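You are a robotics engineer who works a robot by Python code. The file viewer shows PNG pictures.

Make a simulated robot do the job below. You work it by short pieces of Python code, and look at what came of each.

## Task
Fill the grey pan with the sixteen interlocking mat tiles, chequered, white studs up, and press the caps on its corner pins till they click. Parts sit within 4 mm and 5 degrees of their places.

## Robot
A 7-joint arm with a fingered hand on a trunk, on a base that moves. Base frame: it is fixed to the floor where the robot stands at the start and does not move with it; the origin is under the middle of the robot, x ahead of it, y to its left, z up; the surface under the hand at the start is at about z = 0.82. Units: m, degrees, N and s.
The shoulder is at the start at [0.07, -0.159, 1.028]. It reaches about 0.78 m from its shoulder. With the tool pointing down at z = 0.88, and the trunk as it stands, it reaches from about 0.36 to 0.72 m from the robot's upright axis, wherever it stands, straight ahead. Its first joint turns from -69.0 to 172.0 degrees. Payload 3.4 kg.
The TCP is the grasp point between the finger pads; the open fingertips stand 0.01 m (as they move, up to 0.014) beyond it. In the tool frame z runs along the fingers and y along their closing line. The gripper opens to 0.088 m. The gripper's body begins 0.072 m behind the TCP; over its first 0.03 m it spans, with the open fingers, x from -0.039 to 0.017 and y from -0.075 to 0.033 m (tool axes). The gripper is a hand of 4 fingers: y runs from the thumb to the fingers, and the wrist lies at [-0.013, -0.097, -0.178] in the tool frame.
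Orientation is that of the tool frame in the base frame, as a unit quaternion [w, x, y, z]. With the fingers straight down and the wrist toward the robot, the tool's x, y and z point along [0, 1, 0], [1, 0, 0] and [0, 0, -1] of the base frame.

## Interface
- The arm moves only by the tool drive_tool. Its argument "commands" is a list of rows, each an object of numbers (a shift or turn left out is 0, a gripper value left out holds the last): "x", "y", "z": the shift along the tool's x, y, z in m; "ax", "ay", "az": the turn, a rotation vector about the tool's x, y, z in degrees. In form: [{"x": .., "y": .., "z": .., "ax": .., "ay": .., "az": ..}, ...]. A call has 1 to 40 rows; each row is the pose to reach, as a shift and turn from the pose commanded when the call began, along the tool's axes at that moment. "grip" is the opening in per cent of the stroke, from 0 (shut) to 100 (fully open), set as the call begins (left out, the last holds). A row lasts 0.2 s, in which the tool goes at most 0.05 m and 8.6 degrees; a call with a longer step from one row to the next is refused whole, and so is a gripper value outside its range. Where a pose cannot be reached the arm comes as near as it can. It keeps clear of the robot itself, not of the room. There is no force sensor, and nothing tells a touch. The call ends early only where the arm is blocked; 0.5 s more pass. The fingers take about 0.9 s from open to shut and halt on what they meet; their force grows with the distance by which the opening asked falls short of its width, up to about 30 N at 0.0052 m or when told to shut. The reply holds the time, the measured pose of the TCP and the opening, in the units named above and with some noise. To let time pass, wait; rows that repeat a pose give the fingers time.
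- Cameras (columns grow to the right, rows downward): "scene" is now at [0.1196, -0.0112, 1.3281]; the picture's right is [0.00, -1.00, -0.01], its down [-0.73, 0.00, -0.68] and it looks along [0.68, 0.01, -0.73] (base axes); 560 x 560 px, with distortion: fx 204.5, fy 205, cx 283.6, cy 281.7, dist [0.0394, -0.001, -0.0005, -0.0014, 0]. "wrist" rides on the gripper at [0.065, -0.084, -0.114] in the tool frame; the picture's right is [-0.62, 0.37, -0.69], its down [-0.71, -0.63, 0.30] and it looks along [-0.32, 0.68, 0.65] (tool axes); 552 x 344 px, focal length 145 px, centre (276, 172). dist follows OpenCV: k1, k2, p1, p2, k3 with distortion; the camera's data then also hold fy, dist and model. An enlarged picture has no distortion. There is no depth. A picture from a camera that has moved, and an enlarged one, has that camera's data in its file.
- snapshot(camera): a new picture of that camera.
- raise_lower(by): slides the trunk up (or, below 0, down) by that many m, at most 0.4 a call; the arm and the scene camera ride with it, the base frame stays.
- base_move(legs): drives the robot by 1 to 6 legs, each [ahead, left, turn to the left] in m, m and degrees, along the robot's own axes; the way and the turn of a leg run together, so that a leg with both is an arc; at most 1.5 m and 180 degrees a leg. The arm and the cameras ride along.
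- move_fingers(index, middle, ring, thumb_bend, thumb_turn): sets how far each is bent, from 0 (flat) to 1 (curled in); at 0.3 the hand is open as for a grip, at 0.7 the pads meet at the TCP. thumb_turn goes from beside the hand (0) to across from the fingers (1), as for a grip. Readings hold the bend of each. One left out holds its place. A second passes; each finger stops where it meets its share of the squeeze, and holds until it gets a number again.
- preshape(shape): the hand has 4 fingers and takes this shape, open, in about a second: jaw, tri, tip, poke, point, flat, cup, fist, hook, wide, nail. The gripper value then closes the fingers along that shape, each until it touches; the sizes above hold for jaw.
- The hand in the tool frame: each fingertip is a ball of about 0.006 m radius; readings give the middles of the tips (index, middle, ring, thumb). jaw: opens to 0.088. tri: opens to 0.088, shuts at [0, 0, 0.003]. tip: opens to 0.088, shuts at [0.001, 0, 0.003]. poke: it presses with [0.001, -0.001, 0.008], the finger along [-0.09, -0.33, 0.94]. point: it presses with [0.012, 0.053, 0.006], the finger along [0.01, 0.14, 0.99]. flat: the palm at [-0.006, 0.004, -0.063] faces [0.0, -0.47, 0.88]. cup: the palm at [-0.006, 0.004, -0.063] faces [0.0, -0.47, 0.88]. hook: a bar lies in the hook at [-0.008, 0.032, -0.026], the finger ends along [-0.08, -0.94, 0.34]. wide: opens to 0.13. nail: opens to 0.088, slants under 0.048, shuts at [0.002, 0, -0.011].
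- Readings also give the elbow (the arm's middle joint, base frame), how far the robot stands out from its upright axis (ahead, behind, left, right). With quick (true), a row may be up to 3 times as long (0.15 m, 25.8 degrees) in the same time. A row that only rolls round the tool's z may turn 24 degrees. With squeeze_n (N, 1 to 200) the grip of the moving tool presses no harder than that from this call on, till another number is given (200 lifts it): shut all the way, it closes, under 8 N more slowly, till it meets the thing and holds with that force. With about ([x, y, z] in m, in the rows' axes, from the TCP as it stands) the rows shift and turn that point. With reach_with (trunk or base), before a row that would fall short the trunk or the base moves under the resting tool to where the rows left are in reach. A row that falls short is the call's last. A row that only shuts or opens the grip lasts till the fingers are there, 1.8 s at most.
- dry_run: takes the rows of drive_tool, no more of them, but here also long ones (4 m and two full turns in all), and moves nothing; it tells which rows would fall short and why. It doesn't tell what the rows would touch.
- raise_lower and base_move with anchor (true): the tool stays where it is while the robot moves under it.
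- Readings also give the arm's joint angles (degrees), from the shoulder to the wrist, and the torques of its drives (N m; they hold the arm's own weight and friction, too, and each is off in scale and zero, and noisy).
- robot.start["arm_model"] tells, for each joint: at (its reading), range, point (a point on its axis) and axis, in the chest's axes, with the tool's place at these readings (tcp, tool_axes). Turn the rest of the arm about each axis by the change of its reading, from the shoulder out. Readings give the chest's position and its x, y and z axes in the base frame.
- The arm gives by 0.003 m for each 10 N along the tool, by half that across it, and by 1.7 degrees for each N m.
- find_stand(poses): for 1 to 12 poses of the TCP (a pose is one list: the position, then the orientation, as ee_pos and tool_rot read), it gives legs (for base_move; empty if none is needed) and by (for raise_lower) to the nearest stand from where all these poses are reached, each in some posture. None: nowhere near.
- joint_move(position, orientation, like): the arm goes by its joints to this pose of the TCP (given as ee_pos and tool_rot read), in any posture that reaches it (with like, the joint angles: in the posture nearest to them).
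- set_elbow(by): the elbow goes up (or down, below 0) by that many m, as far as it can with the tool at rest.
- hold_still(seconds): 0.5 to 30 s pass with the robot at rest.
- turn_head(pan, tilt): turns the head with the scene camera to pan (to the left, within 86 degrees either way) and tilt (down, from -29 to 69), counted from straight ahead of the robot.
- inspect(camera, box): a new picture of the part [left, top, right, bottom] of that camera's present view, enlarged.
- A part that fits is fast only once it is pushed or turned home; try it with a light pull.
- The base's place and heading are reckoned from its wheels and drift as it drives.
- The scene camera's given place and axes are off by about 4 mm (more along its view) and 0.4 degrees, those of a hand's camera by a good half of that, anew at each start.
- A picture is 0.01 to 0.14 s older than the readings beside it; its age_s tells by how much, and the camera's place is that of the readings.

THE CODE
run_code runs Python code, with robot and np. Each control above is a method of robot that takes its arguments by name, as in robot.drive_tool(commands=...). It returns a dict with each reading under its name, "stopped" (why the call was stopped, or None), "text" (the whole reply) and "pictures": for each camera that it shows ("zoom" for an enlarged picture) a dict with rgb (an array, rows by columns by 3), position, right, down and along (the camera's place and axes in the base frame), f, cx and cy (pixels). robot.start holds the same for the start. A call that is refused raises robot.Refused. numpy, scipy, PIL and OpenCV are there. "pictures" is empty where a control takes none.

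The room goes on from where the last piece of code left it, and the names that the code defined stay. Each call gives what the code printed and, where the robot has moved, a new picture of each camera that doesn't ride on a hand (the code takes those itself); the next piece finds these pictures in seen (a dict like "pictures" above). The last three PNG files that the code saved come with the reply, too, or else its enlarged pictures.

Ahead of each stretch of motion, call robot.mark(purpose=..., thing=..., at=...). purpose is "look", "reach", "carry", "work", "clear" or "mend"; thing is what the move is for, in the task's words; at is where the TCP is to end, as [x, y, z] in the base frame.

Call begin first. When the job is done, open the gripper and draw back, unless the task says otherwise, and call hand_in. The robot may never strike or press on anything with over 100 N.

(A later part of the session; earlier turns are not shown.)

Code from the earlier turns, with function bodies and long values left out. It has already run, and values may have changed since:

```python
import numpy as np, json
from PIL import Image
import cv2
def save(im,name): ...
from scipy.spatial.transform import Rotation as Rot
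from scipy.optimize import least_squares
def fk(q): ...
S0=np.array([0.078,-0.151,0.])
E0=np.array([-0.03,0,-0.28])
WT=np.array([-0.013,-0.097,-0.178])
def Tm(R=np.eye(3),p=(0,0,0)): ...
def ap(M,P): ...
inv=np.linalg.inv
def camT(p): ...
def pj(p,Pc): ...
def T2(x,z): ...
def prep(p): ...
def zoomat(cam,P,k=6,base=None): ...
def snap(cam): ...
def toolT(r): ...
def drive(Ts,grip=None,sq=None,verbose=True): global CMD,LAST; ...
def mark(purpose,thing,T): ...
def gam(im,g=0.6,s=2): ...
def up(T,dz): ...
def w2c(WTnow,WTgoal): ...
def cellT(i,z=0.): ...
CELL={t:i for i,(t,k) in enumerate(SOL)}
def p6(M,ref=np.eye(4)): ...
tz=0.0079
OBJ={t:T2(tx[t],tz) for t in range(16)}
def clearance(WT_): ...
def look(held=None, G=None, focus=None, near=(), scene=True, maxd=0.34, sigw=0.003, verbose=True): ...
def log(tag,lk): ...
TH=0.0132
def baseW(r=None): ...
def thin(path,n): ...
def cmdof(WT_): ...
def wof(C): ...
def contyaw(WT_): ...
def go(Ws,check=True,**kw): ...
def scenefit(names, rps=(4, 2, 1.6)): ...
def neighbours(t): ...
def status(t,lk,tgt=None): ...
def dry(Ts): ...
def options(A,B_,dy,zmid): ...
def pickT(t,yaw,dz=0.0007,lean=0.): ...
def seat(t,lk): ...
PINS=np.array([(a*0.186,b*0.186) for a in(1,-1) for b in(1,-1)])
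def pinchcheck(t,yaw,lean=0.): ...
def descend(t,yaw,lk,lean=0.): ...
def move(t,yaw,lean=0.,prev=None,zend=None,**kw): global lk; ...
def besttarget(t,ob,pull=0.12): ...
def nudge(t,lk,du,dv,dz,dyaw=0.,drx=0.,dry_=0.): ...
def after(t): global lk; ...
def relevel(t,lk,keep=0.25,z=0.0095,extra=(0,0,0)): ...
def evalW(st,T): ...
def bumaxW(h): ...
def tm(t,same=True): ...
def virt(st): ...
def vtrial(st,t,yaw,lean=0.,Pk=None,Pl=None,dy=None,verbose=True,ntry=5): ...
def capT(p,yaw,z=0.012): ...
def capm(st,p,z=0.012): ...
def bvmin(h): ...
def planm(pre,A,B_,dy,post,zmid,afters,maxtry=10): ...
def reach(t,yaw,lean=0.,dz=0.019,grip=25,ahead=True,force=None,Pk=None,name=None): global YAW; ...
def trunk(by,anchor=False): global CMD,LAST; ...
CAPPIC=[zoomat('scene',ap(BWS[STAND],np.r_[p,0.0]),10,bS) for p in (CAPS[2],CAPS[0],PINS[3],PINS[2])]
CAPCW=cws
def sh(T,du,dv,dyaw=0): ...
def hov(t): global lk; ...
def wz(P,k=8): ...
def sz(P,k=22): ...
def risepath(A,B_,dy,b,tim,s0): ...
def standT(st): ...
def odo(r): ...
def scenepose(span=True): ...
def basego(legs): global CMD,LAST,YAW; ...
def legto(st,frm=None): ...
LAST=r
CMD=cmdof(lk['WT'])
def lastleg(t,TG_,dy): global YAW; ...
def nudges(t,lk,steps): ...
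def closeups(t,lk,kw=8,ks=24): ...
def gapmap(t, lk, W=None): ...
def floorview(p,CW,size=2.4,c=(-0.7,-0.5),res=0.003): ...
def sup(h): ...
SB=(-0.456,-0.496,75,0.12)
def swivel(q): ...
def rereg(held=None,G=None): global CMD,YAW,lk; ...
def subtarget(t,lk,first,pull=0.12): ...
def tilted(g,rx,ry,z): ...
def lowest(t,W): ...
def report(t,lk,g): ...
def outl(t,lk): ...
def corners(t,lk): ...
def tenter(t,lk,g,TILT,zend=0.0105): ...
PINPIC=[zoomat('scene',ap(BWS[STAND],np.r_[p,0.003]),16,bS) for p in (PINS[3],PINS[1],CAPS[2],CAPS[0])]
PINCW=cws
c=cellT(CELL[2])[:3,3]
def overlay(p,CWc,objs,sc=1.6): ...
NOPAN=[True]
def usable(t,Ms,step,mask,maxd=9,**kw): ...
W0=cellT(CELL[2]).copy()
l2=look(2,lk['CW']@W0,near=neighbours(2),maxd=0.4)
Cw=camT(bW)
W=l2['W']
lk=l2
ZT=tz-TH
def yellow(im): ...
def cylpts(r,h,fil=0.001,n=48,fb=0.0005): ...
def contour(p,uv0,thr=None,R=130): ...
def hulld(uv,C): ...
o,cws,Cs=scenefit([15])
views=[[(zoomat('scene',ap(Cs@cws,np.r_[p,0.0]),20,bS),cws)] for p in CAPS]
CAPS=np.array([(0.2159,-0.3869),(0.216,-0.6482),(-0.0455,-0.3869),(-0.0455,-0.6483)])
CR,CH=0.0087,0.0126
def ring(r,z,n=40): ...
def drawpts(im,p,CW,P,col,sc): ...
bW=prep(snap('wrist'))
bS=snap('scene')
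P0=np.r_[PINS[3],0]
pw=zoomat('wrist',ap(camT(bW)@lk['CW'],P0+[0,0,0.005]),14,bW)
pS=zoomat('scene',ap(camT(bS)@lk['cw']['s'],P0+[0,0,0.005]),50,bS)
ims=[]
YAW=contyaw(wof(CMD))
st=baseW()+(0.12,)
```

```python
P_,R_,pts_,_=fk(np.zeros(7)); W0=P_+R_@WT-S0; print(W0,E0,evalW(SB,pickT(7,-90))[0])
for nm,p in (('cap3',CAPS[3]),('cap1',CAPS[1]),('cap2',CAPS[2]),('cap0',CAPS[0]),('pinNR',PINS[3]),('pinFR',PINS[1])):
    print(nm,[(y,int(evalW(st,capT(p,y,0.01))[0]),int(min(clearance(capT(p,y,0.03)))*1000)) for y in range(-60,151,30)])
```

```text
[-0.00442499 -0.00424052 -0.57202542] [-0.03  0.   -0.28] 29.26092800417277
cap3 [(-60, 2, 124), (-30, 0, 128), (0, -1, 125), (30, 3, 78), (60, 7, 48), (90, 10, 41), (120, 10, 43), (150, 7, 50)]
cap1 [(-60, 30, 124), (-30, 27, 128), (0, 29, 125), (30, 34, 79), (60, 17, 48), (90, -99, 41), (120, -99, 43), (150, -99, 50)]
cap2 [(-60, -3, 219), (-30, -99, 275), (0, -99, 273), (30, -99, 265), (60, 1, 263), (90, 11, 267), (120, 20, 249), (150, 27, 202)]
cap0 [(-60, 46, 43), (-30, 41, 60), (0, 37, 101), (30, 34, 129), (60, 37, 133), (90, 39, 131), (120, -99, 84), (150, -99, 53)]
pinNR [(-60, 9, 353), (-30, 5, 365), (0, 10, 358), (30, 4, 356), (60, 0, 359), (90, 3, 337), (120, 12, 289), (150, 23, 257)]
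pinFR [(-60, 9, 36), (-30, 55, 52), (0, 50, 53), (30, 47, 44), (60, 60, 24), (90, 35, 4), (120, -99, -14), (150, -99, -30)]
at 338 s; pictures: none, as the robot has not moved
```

```python
ZP=0.0124   # TCP above the cap's foot
def capPk(i,yaw): return capT(CAPS[i],yaw,ZT+ZP)
def capPl(j,yaw): return capT(PINS[j],yaw,ZP)
def captry(i,j,y1,y2,n=6):
    W0_=wof(CMD); A=W0_.copy(); A[2,3]=max(A[2,3],0.032); Pk=capPk(i,y1); Pl=capPl(j,y2); txt=''
    o1=options(A,up(Pk,0.026),y1-contyaw(W0_),0.048); o2=options(up(Pk,0.026),up(Pl,0.021),y2-y1,0.04); ok1=0; good=[]
    for a in o1[:n]:
        pre=[A]+thin(a[3],14)+[Pk]; txt=dry([cmdof(W) for W in pre])
        if not txt.startswith('every'): continue
        ok1+=1
        for b in o2[:n]:
            txt=dry([cmdof(W) for W in pre+[up(Pk,0.026)]+thin(b[3],16)+[Pl,up(Pl,-0.008)]])
            if txt.startswith('every'): good.append((a[1],a[2],b[1],b[2]))
    print(i,j,y1,y2,'picks',ok1,'good',len(good),good[:2],'' if good else txt[:120])
for a in ((3,3,90,90),(3,3,90,110),(3,3,60,90),(3,3,110,110),(0,3,90,90),(0,3,70,90),(0,3,80,120),(2,3,100,100),(1,1,30,30)): captry(*a)
```

```text
3 3 90 90 picks 0 good 0 [] would fall short: row 15, 16 (row 15: joint 1, 7 at its end (1 is at the shoulder); short by 0.056 m and 1.0 degrees; an
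3 3 90 110 picks 0 good 0 [] would fall short: row 15, 16 (row 15: joint 1, 7 at its end (1 is at the shoulder); short by 0.056 m and 1.0 degrees; an
3 3 60 90 picks 6 good 36 [(0.06, 0, 0.1, 0), (0.06, 0, 0.1, 0.6)] 
3 3 110 110 picks 0 good 0 [] would fall short: row 11, 12, 13, 14, 15, 16 (row 11: joint 1, 7 at its end (1 is at the shoulder); short by 0.019 m and
0 3 90 90 picks 6 good 36 [(0, 0, 0, 0), (0, 0, -0.03, 0)] 
0 3 70 90 picks 6 good 36 [(0, 0, 0, 0), (0, 0, -0.03, 0)] 
0 3 80 120 picks 6 good 36 [(0, 0, 0, 0), (0, 0, -0.03, 0)] 
2 3 100 100 picks 6 good 36 [(0.03, 0, 0.03, 0), (0.03, 0, 0.06, 0)] 
1 1 30 30 picks 6 good 36 [(0.03, 0, 0, 0), (0.03, 0, -0.03, 0)]
at 338 s; pictures: scene
```

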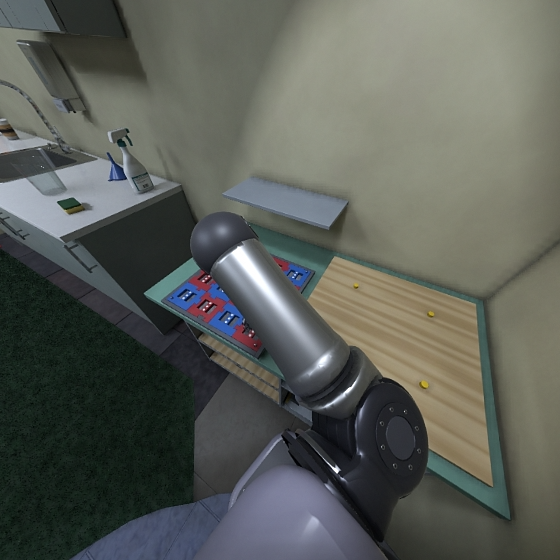

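```python
def capreach(i,y1,j=None,y2=None,grip=34,dz=0.019):
    global YAW
    W0_=wof(CMD); Pk=capPk(i,y1); A=W0_.copy(); A[2,3]=max(A[2,3],0.032)
    pre=[] if A[2,3]-W0_[2,3]<0.005 else [up(W0_,0.4*(A[2,3]-W0_[2,3])),A]; afters=[[Pk]]
    if j is not None: Pl=capPl(j,y2); afters=[[Pk,up(Pk,0.026)]+thin(o[3],16)+[Pl,up(Pl,-0.008)] for o in options(up(Pk,0.026),up(Pl,0.021),y2-y1,0.04)[:10]]
    Ws=planm(pre,A,up(Pk,dz+0.009),y1-contyaw(W0_),[up(Pk,dz)],0.046,afters)
    for W in Ws[len(pre):]:
        if np.linalg.norm(PINS-W[:2,3],axis=1).min()<0.045 and W[2,3]<0.031: raise RuntimeError('fingers too low at a pin')
    return Ws,Pk
Ws,Pk=capreach(2,95,3,95,grip=30)
mark('reach','yellow cap',cmdof(Pk)); r=go(Ws,grip=30); YAW=95; print(r['fingertips'])
NOPAN[0]=False; lk=look(maxd=0.45); log('caphover',lk); print(p6(lk['WT'],up(Pk,0.019)))
bW=prep(snap('wrist')); save(gam(zoomat('wrist',ap(camT(bW)@lk['CW'],np.r_[CAPS[2],0.012]),4,bW)['rgb'],0.6,2),'a.png')
```

```text
path bulge 0.03 timing 0 rows 11 clear [0.221 0.383 0.305]
t 340.9 stop None err [-0.7 -0.9  1.7] [ 0.23  0.11 -0.23] w 0.0258 q [109, 22, -63, 129, 103, -90, -171] chest z 1.1465
[[0.0074, 0.0186, 0.0036], [-0.0069, 0.0181, 0.0026], [-0.0213, -0.0055, -0.0472], [-0.0001, -0.0191, 0.0018]]
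{'w': (984, 0.3, 0.86), 's': (1070, 0.11, 0.94)} kin [-0.35 -0.49 -0.09 -0.1   0.1  -0.08]
   seen-cmd [ 0.18  0.49  1.72 -0.3   0.13  0.15]
[-0.32  1.49  1.32 -0.3   0.13  0.15]
at 341 s; pictures: scene, a.png
```

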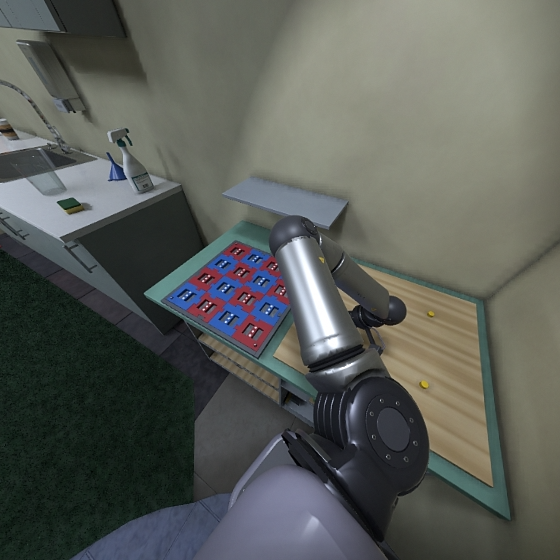

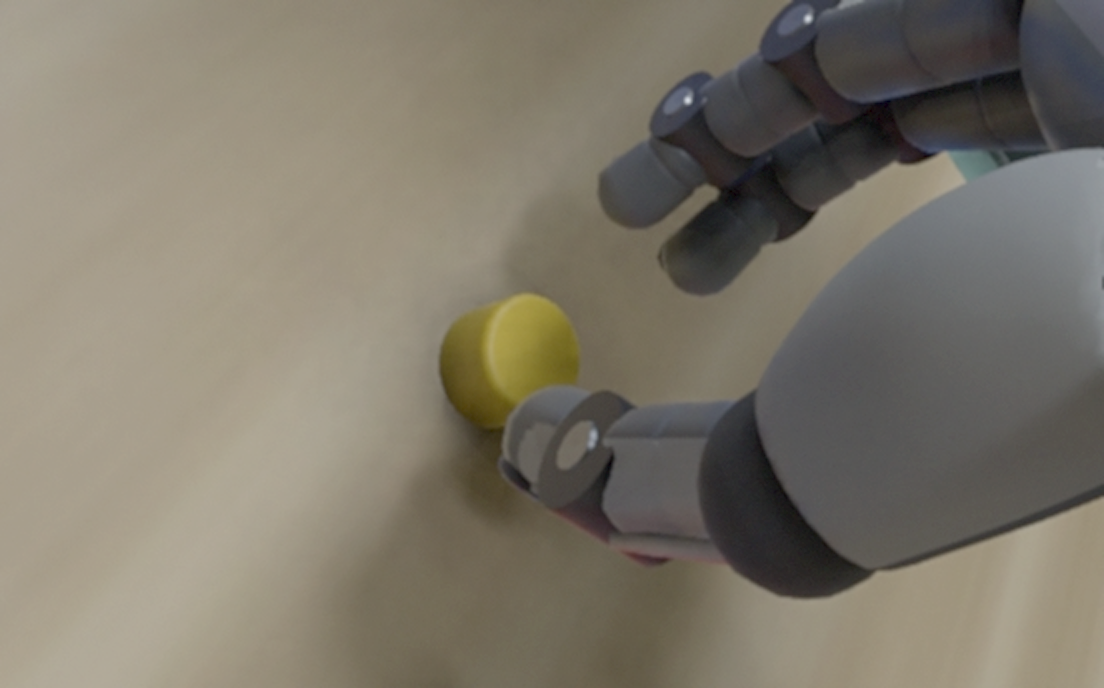

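```python
CYL=cylpts(CR,CH,fil=0.0011,n=40,fb=0.0007)
def capM(x): return Tm(Rot.from_rotvec(np.radians([x[3],x[4],0])).as_matrix(),np.array(x[:3])/1000)
def ycontour(p,cw,M,pad=1.8):
    uv=pj(p,ap(cw@M,CYL)); c0=uv.mean(0); R=np.abs(uv-c0).max()*pad
    Y=cv2.GaussianBlur(yellow(p['rgb']),(0,0),1.0); yy,xx=np.mgrid[:Y.shape[0],:Y.shape[1]]; near=np.hypot(xx-c0[0],yy-c0[1])<R
    core=(Y>0.52)&near
    if core.sum()<40: return None
    hi=np.median(Y[core]); k=3; Yb=cv2.resize(Y*near,None,fx=k,fy=k,interpolation=cv2.INTER_CUBIC)
    cs,_=cv2.findContours((Yb>0.47).astype(np.uint8),cv2.RETR_EXTERNAL,cv2.CHAIN_APPROX_NONE); C=np.concatenate([c[::5,0] for c in cs if cv2.contourArea(c)>250]); C=(C+0.5)/k-0.5
    # subpixel: strongest colour change along the normal
    gy,gx=np.gradient(cv2.GaussianBlur(Y,(0,0),1.5)); smp=lambda I,Q:cv2.remap(I.astype(np.float32),Q[...,0].astype(np.float32).reshape(len(Q),-1),Q[...,1].astype(np.float32).reshape(len(Q),-1),cv2.INTER_LINEAR,borderMode=cv2.BORDER_REPLICATE)
    n=-np.c_[smp(gx,C),smp(gy,C)]; n/=np.linalg.norm(n,axis=1)[:,None]+1e-9; s=np.arange(-6,6.01,0.25); Q=C[:,None]+n[:,None]*s[None,:,None]
    im=cv2.GaussianBlur(p['rgb'].astype(np.float32),(0,0),0.7); pr=np.stack([smp(im[...,i],Q) for i in range(3)],-1)
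    a=pr[:,:6].mean(1); b=pr[:,-6:].mean(1); d=b-a; tt=((pr-a[:,None])*d[:,None]).sum(2)/((d*d).sum(1)[:,None]+1e-6)
    off=s[0]+(np.clip(1-tt,0,1)).sum(1)*0.25-0.125
    return C+n*off[:,None],n,b
def capfit(views,x0,sig=(3,3,0.5,1,1),ax=None):
    x=np.array(x0,float); D=[]
    for p,cw in views:
        o=ycontour(p,cw,capM(x))
        if o is not None: D.append((p,cw,o[0],o[1],np.linalg.norm(ap(cw,x[:3]/1000))*1000/p['f']))
    if not D: return None
    # start from the best shift of a small grid
    def res(x): return [hulld(pj(p,ap(cw@capM(x),CYL)),C)*mm for p,cw,C,n,mm in D]
    def cost(x): e=np.concatenate(res(x)); return (np.where(e>0,np.minimum(e,1.5)**2*3,np.minimum(-e,0.5)**2)).mean()+0.002*(((x-x0)/sig)**2).sum()
    G_=[x+np.array([a,b,c_,0,0]) for a in np.arange(-3,3.1,0.75) for b in np.arange(-3,3.1,0.75) for c_ in ((0,) if sig[2]<1 else (-2,-1,0,1,2))]; x=min(G_,key=cost)
    for thr in (0.8,0.4,0.25):
        keep=[e>-thr for e in res(x)]
        f=lambda x:np.concatenate([e[k]/0.08*np.sqrt(25/max(k.sum(),25)) for e,k in zip(res(x),keep)]+[(x-x0)/sig])
        s=least_squares(f,x,loss='soft_l1',diff_step=None,x_scale=0.1,jac='3-point'); x=s.x
    return x,[(int(k.sum()),len(k),round(float(np.std(e[k])),3)) for e,k in zip(res(x),keep) if k.any()],D
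_hull0=hulld
def hulld(uv,C):
    i=cv2.convexHull(uv.astype(np.float32),returnPoints=False)[:,0]; H=uv[i]; A=H; e=np.roll(H,-1,0)-A; L=np.linalg.norm(e,axis=1); k=L>1e-3; A,e,L=A[k],e[k],L[k]; n=np.c_[e[:,1],-e[:,0]]/L[:,None]
    if ((H.mean(0)-A)*n).sum(1).mean()>0: n=-n
    return ((C[:,None,:]-A[None])*n[None]).sum(2).max(1)
def capviews(lk,P,kw=7,ks=26):
    bW=prep(snap('wrist')); v=[(zoomat('wrist',ap(camT(bW)@lk['CW'],P),kw,bW),lk['CW'])]
    if 's' in lk['cw']: bS=snap('scene'); v.append((zoomat('scene',ap(camT(bS)@lk['cw']['s'],P),ks,bS),lk['cw']['s']))
    return v
def capshow(views,x,lk=None,pin=None,tips=False,name='a.png'):
    ims=[]
    for p,cw in views:
        sc=800/p['rgb'].shape[0]; im=gam(p['rgb'],0.6,sc).copy()
        if x is not None:
            uv=pj(p,ap(cw@capM(x),CYL)); H=uv[cv2.convexHull(uv.astype(np.float32),returnPoints=False)[:,0]]; cv2.polylines(im,[np.round(((H+0.5)*sc-0.5)*16).astype(np.int32)],True,(255,0,0),1,cv2.LINE_AA,4)
            drawpts(im,p,cw@capM(x),ring(CR-0.0004,CH-0.0003),(255,0,255),sc)
        if pin is not None:
            for r_,z_ in ((0.004,0),(0.004,0.0075)): drawpts(im,p,cw,np.r_[pin,0]+ring(r_,z_),(0,255,0),sc)
        if tips:
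            for tp in np.array(LAST['fingertips'])[[0,1,3]]:
                q=ap(cw@lk['WT'],tp); uv=(pj(p,q[None])[0]+0.5)*sc-0.5; cv2.circle(im,tuple(np.round(uv*16).astype(int).tolist()),int(0.006*p['f']/q[2]*sc*16),(0,255,255),1,cv2.LINE_AA,4)
        w=im.shape[1]; ims.append(im[:800,max(0,w//2-450):w//2+450])
    save(np.hstack([i[:min(j.shape[0] for j in ims)] for i in ims]),name)
V=capviews(lk,np.r_[CAPS[2],0.012],kw=5); x0=np.r_[CAPS[2]*1000,ZT*1000,0,0]
for sig in ((3,3,0.05,0.1,0.1),(3,3,3,0.1,0.1)): o=capfit(V,x0,sig); print(np.round(o[0]-x0,2),o[1])
capshow(V,o[0],lk,tips=True)
```

```text
[-11.46 -23.38  32.42  -0.34  -7.29] [(105, 212, 1.422)]
[-1.724e+01 -3.168e+01  4.502e+01 -3.000e-02 -4.000e-02] [(68, 212, 0.782)]
at 341 s; pictures: a.png
```

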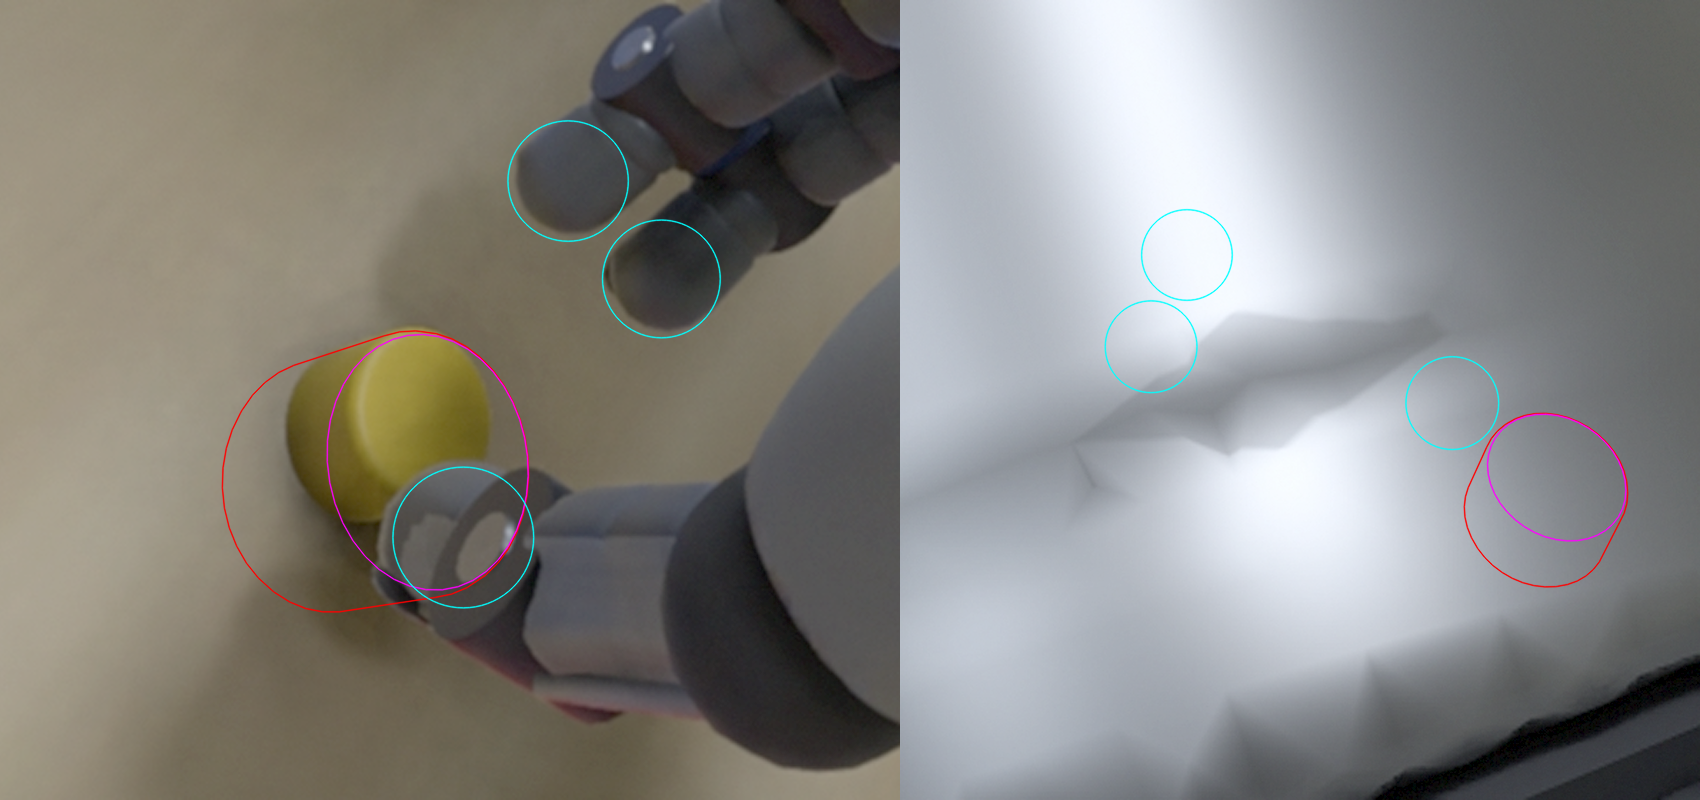

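```python
def capfit(views,x0,sig=(3,3,0.5,1,1),span=3.0):
    x0=np.array(x0,float); x=x0.copy(); sig=np.array(sig,float); D=[]
    for p,cw in views:
        o=ycontour(p,cw,capM(x))
        if o is not None and len(o[0])>15: D.append((p,cw,o[0],o[1],np.linalg.norm(ap(cw,x[:3]/1000))*1000/p['f']))
    if not D: return None
    def res(x): return [hulld(pj(p,ap(cw@capM(x),CYL)),C)*mm for p,cw,C,n,mm in D]
    def cost(x): return sum((np.where(e>0,np.minimum(e,0.7)**2*2,np.minimum(-e,0.6)**2)).mean() for e in res(x))+0.002*(((x-x0)/sig)**2).sum()
    g_=np.arange(-span,span+0.1,0.6); G_=[x+np.array([a,b,c_,0,0]) for a in g_ for b in g_ for c_ in ((0,) if sig[2]<1 else (-2,-1,0,1,2))]; x=min(G_,key=cost)
    for thr in (0.7,0.4,0.25):
        keep=[np.abs(e)<thr for e in res(x)]
        f=lambda x:np.concatenate([e[k]/0.08*np.sqrt(25/max(k.sum(),25)) for e,k in zip(res(x),keep)]+[(x-x0)/sig])
        J=lambda x:np.stack([(f(x+0.02*d)-f(x-0.02*d))/0.04 for d in np.eye(5)],1)
        s=least_squares(f,x,J,loss='soft_l1',max_nfev=25); x=s.x
    sd=np.sqrt(np.diag(inv(s.jac.T@s.jac)))
    return x,[(int(k.sum()),len(k),round(float(np.std(e[k])),3)) for e,k in zip(res(x),keep) if k.any()],D,np.round(sd,2)
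def capshow2(o,views,**kw):
    V2=[]
    for p,cw in views:
        q=dict(p); q['rgb']=p['rgb'].copy()
        for d in (o[2] if o else []):
            if d[0] is p:
                for u_ in np.round(d[2]).astype(int)[::2]:
                    if 0<=u_[0]<q['rgb'].shape[1] and 0<=u_[1]<q['rgb'].shape[0]: q['rgb'][u_[1],u_[0]]=(0,0,255)
        V2.append((q,cw))
    capshow(V2,o[0] if o else None,**kw)
for sig in ((3,3,0.05,0.1,0.1),(3,3,3,0.1,0.1)): o=capfit(V,x0,sig); print(np.round(o[0]-x0,2),o[1],o[3])
capshow2(o,V[:1],lk=lk,tips=True)
```

```text
[ 0.08  0.07  0.02 -0.02 -0.02] [(94, 212, 0.092)] [0.03 0.05 0.05 0.1  0.1 ]
[-0.25 -0.59  0.94 -0.03 -0.02] [(99, 212, 0.094)] [0.11 0.2  0.29 0.11 0.1 ]
at 341 s; pictures: a.png
```

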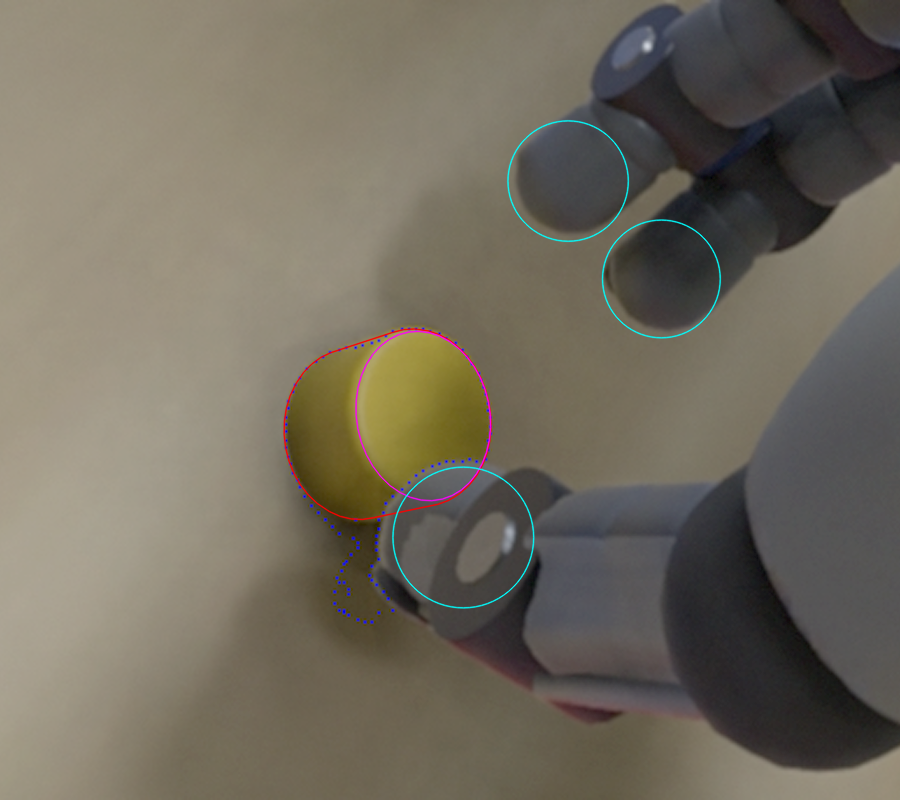

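```python
ZP=0.0116
def capdown(i,yaw,lk):
    Pk=capPk(i,yaw); Pk[:3,3]-=Pk[:3,1]*0.0003; Ts=[w2c(lk['WT'],up(Pk,x)) for x in (0.014,0.005,0)]; d=dry(Ts)
    if not d.startswith('every'): raise RuntimeError(d)
    r=drive(Ts); print(r['chest axes'][2]); e=wof(toolT(r))[2,3]-wof(CMD)[2,3]
    if e>0.005: raise RuntimeError('stopped high')
    r=drive([CMD],grip=0,sq=20); print(r['fingertips'],r['chest axes'][2]); return r
capdown(2,95,lk)
lk=look(maxd=0.45); log('cappinch',lk); V=capviews(lk,np.r_[CAPS[2],0.005],kw=5)
o=capfit(V,x0,(3,3,0.2,1,1)); print(np.round(o[0]-x0,2),o[1],o[3]); print('in hand',p6(inv(lk['WT'])@capM(o[0]))[:3]); capshow2(o,V,lk=lk,tips=True)
```

```text
t 342.6 stop None err [ 0.  -0.9  0.3] [-0.06 -0.18  0.2 ] w 0.0258 q [101, 22, -60, 127, 109, -94, -171] chest z 1.1447
[-0.0134, 0.0056, 0.9999]
t 343.8 stop None err [ 0.  -1.   0.2] [-0.06 -0.18  0.2 ] w 0.0109 q [101, 22, -60, 127, 109, -94, -171] chest z 1.1447
[[0.0076, 0.0065, 0.0024], [-0.0074, 0.0125, 0.0038], [-0.0208, -0.0056, -0.0486], [0.0006, -0.009, 0.0009]] [-0.0134, 0.0056, 0.9999]
{'w': (992, 0.31, 0.84), 's': (917, 0.12, 0.94)} kin [-0.94 -0.67  0.49 -0.08  0.06 -0.02]
   seen-cmd [ 0.04  0.11  0.82 -0.15 -0.   -0.19]
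[ 3.45  3.22 -0.01  0.39  0.72] [(45, 234, 0.089)] [0.14 0.2  0.19 0.89 0.96]
in hand [-3.79  3.46 10.72]
at 344 s; pictures: scene, a.png
```

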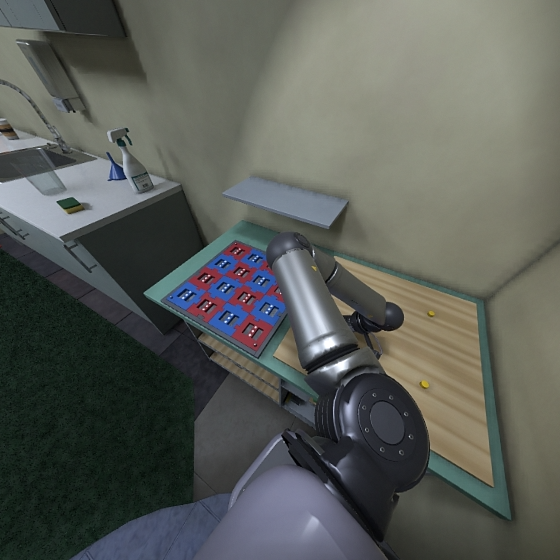

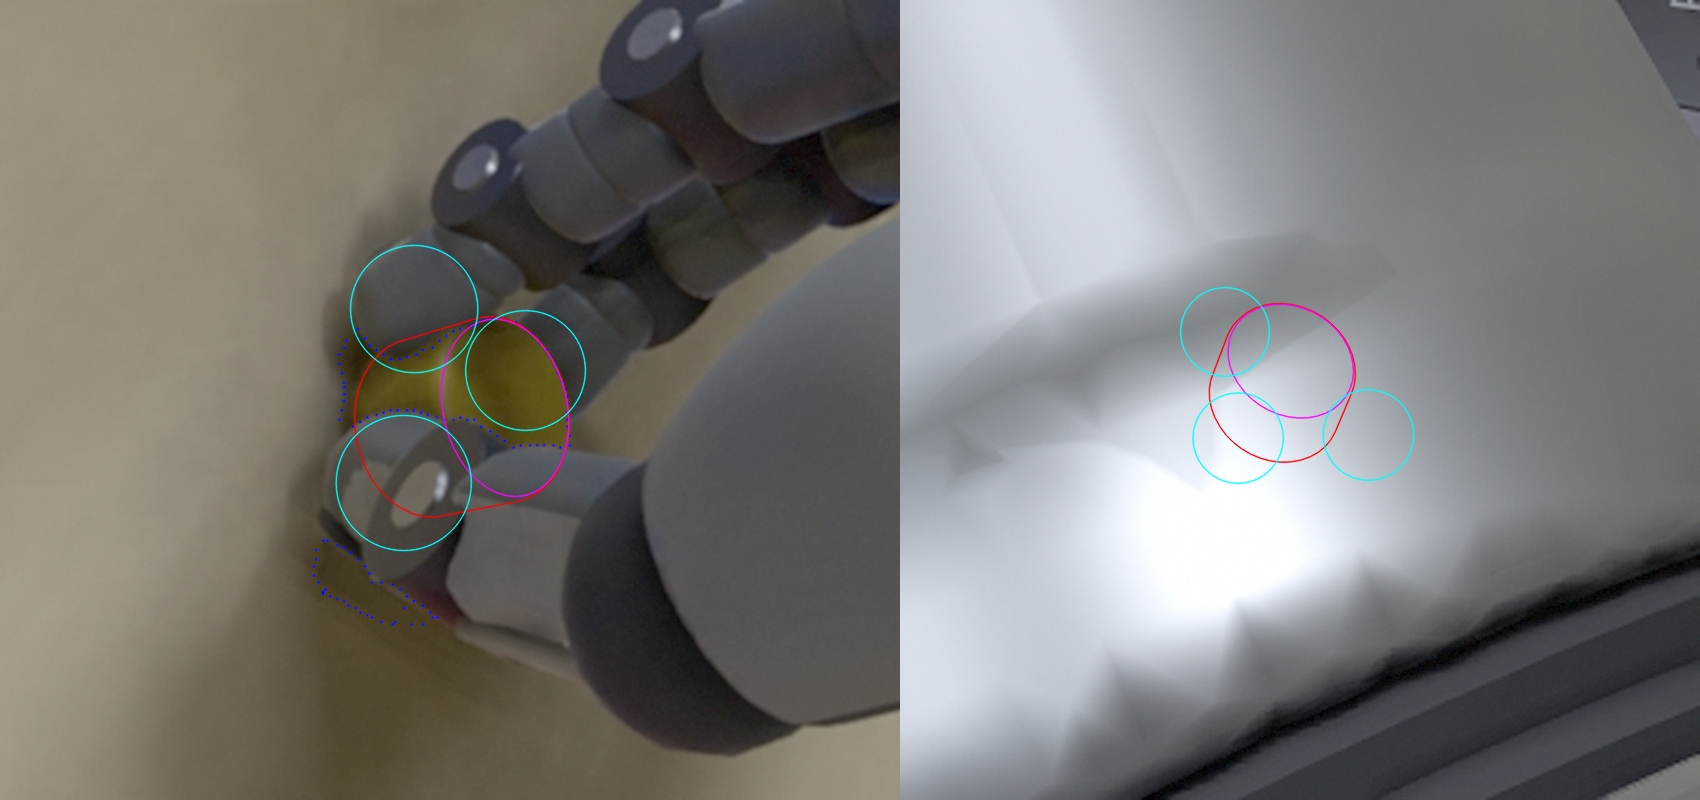

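```python
mark('mend','yellow cap',CMD); r=drive([CMD],grip=8,sq=30); print(r['fingertips'],r['bend'])
def circum():
    T_=np.array(LAST['fingertips'])[[0,1,3],:2]*1000; c_=np.linalg.solve(2*(T_[:2]-T_[2]),(T_[:2]**2).sum(1)-(T_[2]**2).sum()); return np.round(c_,1),round(np.linalg.norm(T_[2]-c_),1)
print(circum())
lk=look(maxd=0.45); V=capviews(lk,np.r_[CAPS[2],0.005],kw=6)
cc=ap(lk['WT'],np.r_[circum()[0]/1000,0]); x1=np.r_[cc[:2]*1000,ZT*1000,0,0]
o=capfit(V,x1,(3,3,0.2,1,1),span=2); print(np.round(o[0]-x0,2),o[1],o[3]); print('in hand',p6(inv(lk['WT'])@capM(o[0]))[:3]); capshow2(o,V[:1],lk=lk,tips=True)
```

```text
t 344.7 stop None err [ 0.  -1.1  0.2] [-0.06 -0.18  0.2 ] w 0.0092 q [101, 22, -60, 127, 109, -94, -171] chest z 1.1447
[[0.0056, 0.0014, -0.0011], [-0.0083, 0.0158, 0.0041], [-0.0213, -0.0042, -0.0542], [-0.0002, -0.0059, 0.0005]] [0.72, 0.61, 1.0, 0.67, 1.0]
(array([-5.7,  4.4]), np.float64(11.7))
{'w': (988, 0.31, 0.83), 's': (915, 0.12, 0.94)} kin [-0.99 -0.71  0.42 -0.08  0.05 -0.02]
[6.53 5.81 0.01 0.16 4.56] [(33, 292, 0.1)] [0.19 0.21 0.2  0.99 2.04]
in hand [-7.11  5.85 10.74]
at 345 s; pictures: scene, a.png
```

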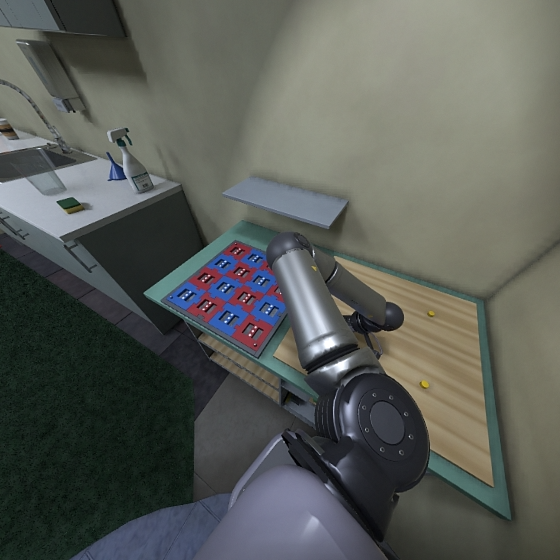

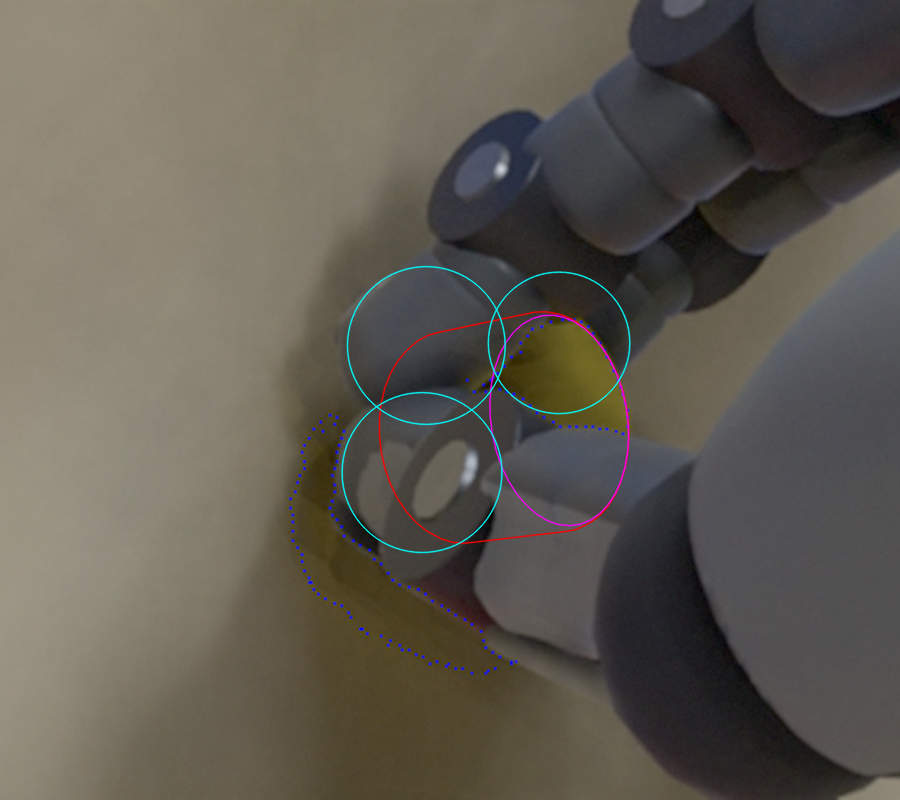

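```python
b=snap('wrist'); save(np.array(Image.fromarray(b['rgb']).resize((1104,688),Image.LANCZOS)),'w.png')
lk=look()
V=capviews(lk,np.array([CAPS[2][0]+0.006,CAPS[2][1]+0.005,ZT+0.006]))
for k,(p,cw) in enumerate(V): save(p['rgb'],f'v{k}.png')
```

```text
{'w': (786, 0.36, 0.8), 's': (916, 0.12, 0.94)} kin [-1.04 -0.67  0.42 -0.1   0.08 -0.04]
at 345 s; pictures: w.png, v0.png, v1.png
```

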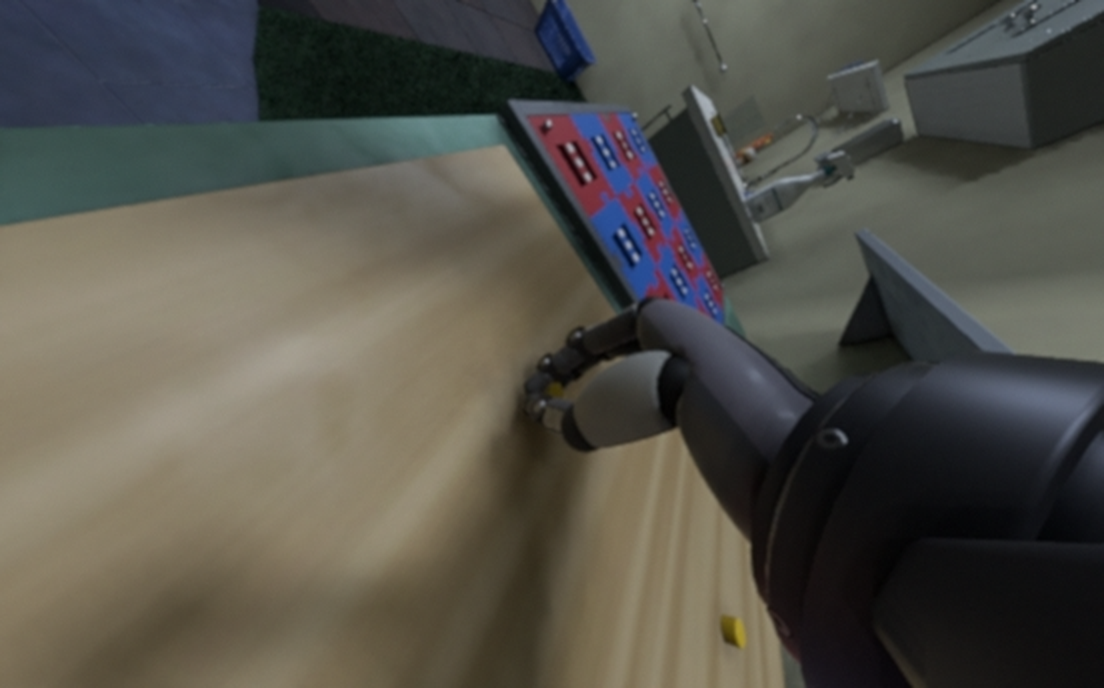

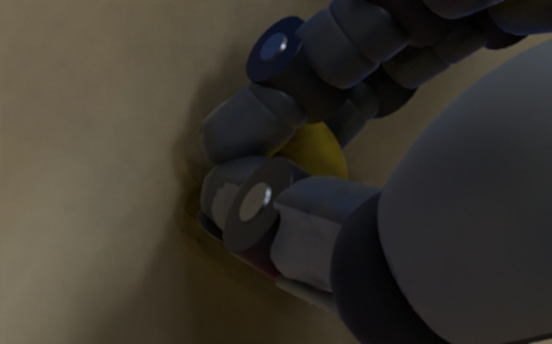

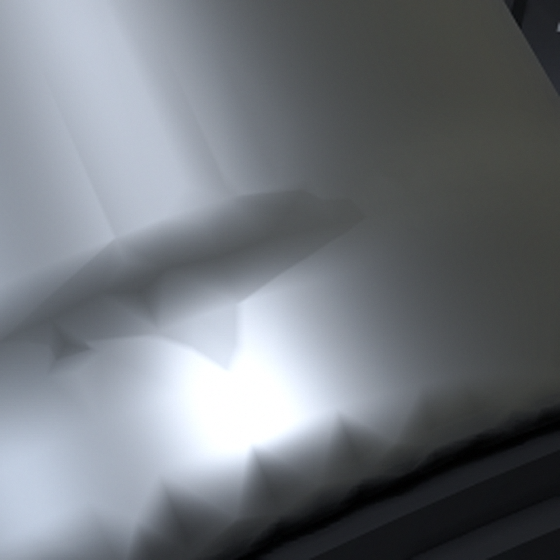

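```python
mark('mend','cap',CMD)
r=robot.move_fingers(index=0.5,middle=0.5,thumb_bend=0.5); LAST=r
print(r['text'])
lk=look()
V=capviews(lk,np.array([CAPS[2][0]+0.006,CAPS[2][1]+0.005,ZT+0.006]))
o=capfit(V[:1],[CAPS[2][0]*1000+6,CAPS[2][1]*1000+5,ZT*1000,0,0],sig=(5,5,0.2,0.3,0.3),span=6)
print(o[0],o[1],o[3]); print('in tool',np.round(ap(inv(lk['WT']),o[0][:3]/1000)*1000,1))
capshow2(o,V[:1],lk=lk,tips=True)
```

```text
t: 345.7
ee_pos: [0.6688, -0.2609, 0.8427]
tool_rot: [0.003, 0.014, 1.0, 0.003]
grip_width: 0.0415
shape: fingers
bend: [0.51, 0.5, 1.0, 0.52, 1.0]
fingertips: [[0.0055, 0.0258, 0.0029], [-0.0091, 0.0275, 0.0043], [-0.0208, -0.0042, -0.0555], [-0.0052, -0.0281, 0.0015]]
joint angles: [100.9, 21.6, -60.2, 127.1, 108.9, -94.3, -171.2]
joint torques: [7.89, -0.48, -2.54, 0.51, 0.1, -0.46, -0.07]
elbow: [0.6264, -0.1307, 1.1765]
trunk travel left (down, up): [-0.767, 0.073]
robot x, y, heading: [0.2432, -0.3196, 68.5]
stands out: [0.394, 0.245, 0.26, 0.469]
chest position: [0.2295, -0.3148, 1.1447]
chest axes: [[0.3681, 0.9298, -0.0002], [-0.9297, 0.3681, -0.0145], [-0.0134, 0.0056, 0.9999]]
head pan, tilt: [-45.0, 48.0]
{'w': (787, 0.36, 0.8), 's': (911, 0.12, 0.95)} kin [-1.05 -0.68  0.46 -0.1   0.08 -0.04]
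[-3.98446327e+01 -3.85892152e+02 -3.64326901e+00 -1.83485800e-01
  8.85551789e-03] [(207, 454, 0.113)] [0.12 0.17 0.2  0.34 0.26]
in tool [-5.9  1.1  9.1]
at 346 s; pictures: scene, a.png
```

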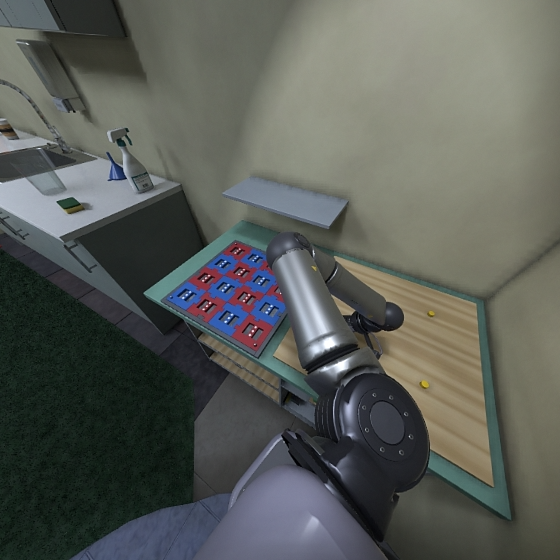

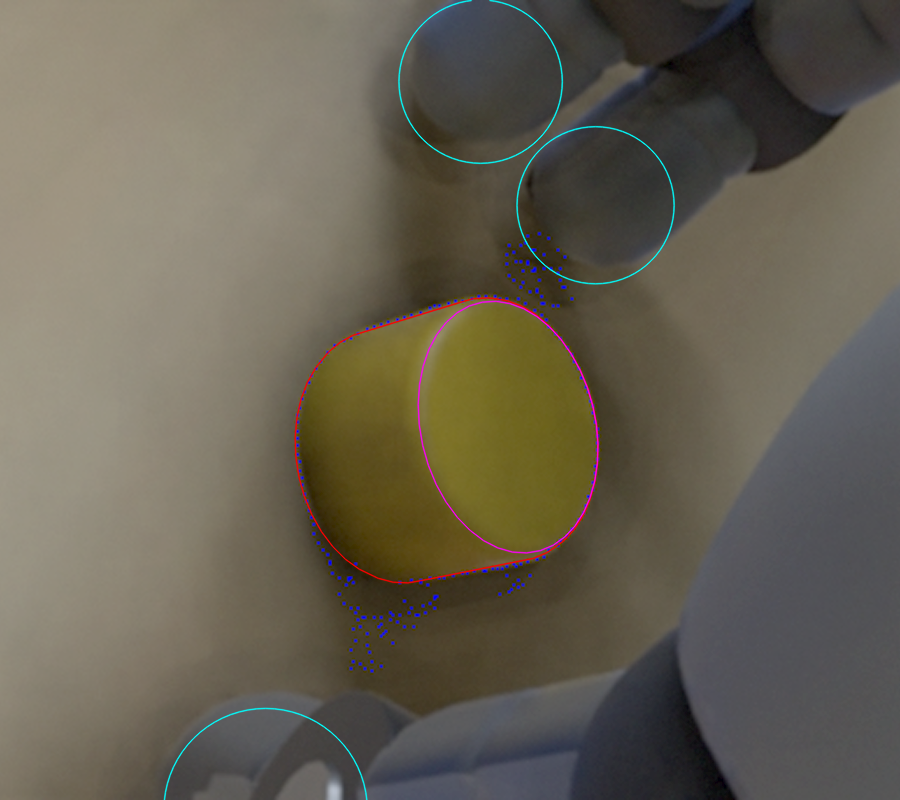

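```python
def ontray(x,cw,z=None):
    z=ZT if z is None else z
    c=inv(cw)[:3,3]; m=x[:3]/1000+[0,0,CH/2]; s=(z+CH/2-c[2])/(m[2]-c[2]); return (c+s*(m-c))[:2],s
p,s=ontray(o[0],lk['CW']); print(p,s, np.round(ap(inv(lk['WT']),np.r_[p,ZT])*1000,1))
CAPS[2]=p
GX=np.array([-0.002,0.0])
def capG(p,yaw,z):
    T=capT(p,yaw,z); T[:3,3]-=T[:3,0]*GX[0]+T[:3,1]*GX[1]; return T
Pk=capG(p,95,ZT+ZP); T=w2c(lk['WT'],Pk); print(p6(T,CMD)); print(dry([T]))
mark('mend','cap',T)
r=drive([T],sq=20); print(r['fingertips'],r['shape'])
r=robot.move_fingers(index=0.655,middle=0.655,thumb_bend=0.635); LAST=r
print(r['bend'],r['fingertips'],r['grip_width'],r['chest axes'][2])
lk=look()
V=capviews(lk,np.r_[p,ZT+0.006])
o=capfit(V[:1],[p[0]*1000,p[1]*1000,ZT*1000,0,0],sig=(3,3,0.2,0.3,0.3),span=3)
print(o[0],o[1],o[3]); print('in tool',np.round(ap(inv(lk['WT']),o[0][:3]/1000)*1000,1))
capshow2(o,V[:1],lk=lk,tips=True)
```

```text
[-0.03891072 -0.38457117] 1.0141569142760039 [-6.9  2.3 10.8]
[ 5.02  2.22  0.85 -0.11  0.13  0.37]
every row is in reach
t 346.4 stop None err [0.4 0.9 0.1] [-0.06 -0.19 -0.  ] w 0.0415 q [101, 21, -60, 126, 108, -94, -170] chest z 1.1447
[[0.0043, 0.0282, 0.0032], [-0.0091, 0.0275, 0.0043], [-0.0208, -0.0042, -0.0555], [-0.0052, -0.0281, 0.0015]] fingers
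[0.64, 0.65, 1.0, 0.63, 1.0] [[0.0046, 0.0122, 0.0028], [-0.01, 0.0117, 0.0021], [-0.0208, -0.0042, -0.0555], [-0.003, -0.0152, 0.0024]] 0.0125 [-0.0134, 0.0056, 0.9999]
{'w': (766, 0.35, 0.81), 's': (916, 0.12, 0.95)} kin [ 0.77 -1.08  0.16 -0.05  0.02 -0.09]
[-3.98265756e+01 -3.85257866e+02 -4.57816412e+00  1.01328818e-02
  5.34112270e-02] [(153, 237, 0.09)] [0.11 0.18 0.22 0.29 0.28]
in tool [-0.5 -0.9 10.7]
at 348 s; pictures: scene, a.png
```

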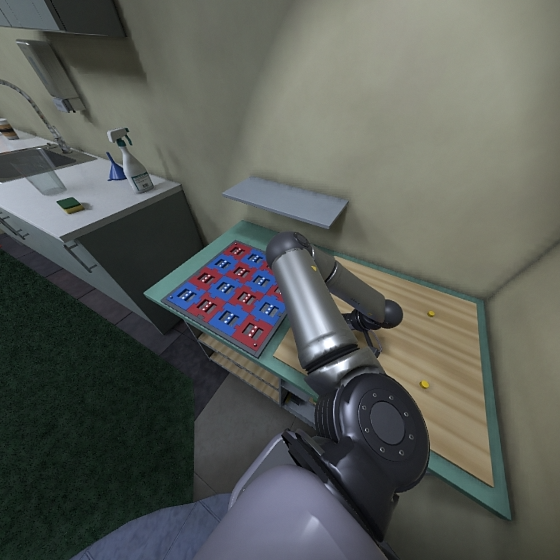

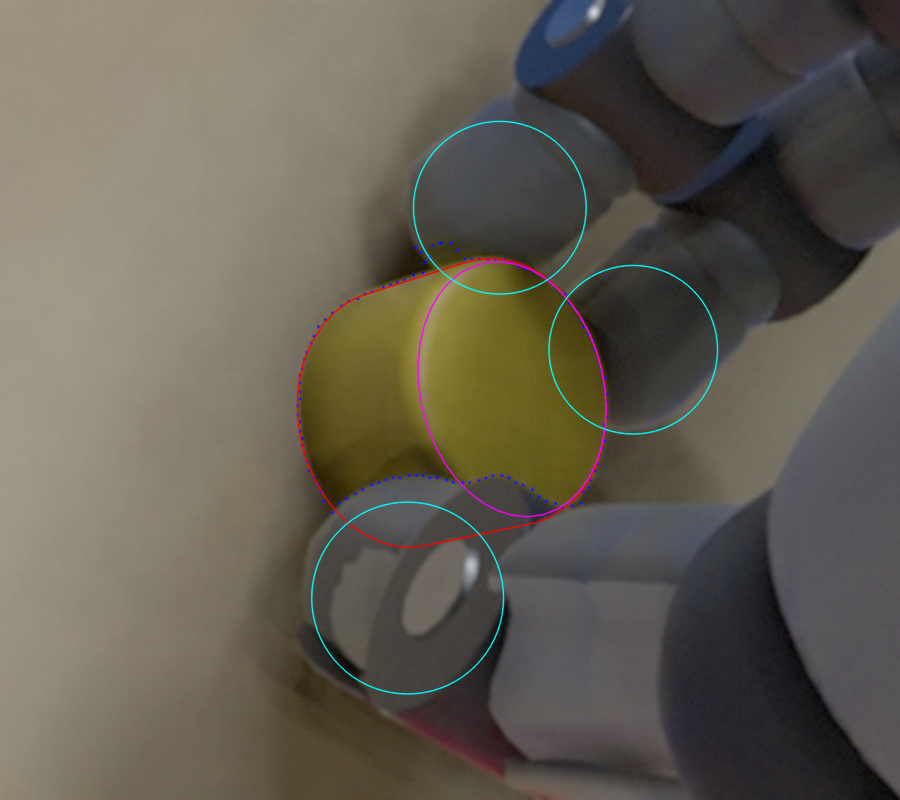

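```python
r=robot.move_fingers(index=0.668,middle=0.675,thumb_bend=0.655); LAST=r
print(r['bend'],r['fingertips'],r['grip_width'],r['chest axes'][2])
lk=look()
V=capviews(lk,np.r_[p,ZT+0.006])
o=capfit(V[:1],[p[0]*1000,p[1]*1000,ZT*1000,0,0],sig=(3,3,0.2,0.3,0.3),span=3)
print(o[0],o[1],o[3]); print('in tool',np.round(ap(inv(lk['WT']),o[0][:3]/1000)*1000,1))
capshow2(o,V[:1],lk=lk,tips=True)
```

```text
[0.67, 0.67, 1.0, 0.67, 1.0] [[0.0052, 0.01, 0.0033], [-0.0091, 0.0085, 0.0039], [-0.0208, -0.0042, -0.0555], [-0.0022, -0.0155, 0.0042]] 0.0121 [-0.0134, 0.0056, 0.9999]
{'w': (767, 0.36, 0.81), 's': (911, 0.12, 0.95)} kin [ 0.79 -1.04  0.22 -0.05  0.02 -0.08]
[ -40.56370837 -387.14763097   -2.87036505    6.03375154    0.65943955] [(142, 229, 0.104)] [0.15 0.27 0.25 1.27 0.89]
in tool [ 0.3 -2.7  9.1]
at 349 s; pictures: scene, a.png
```

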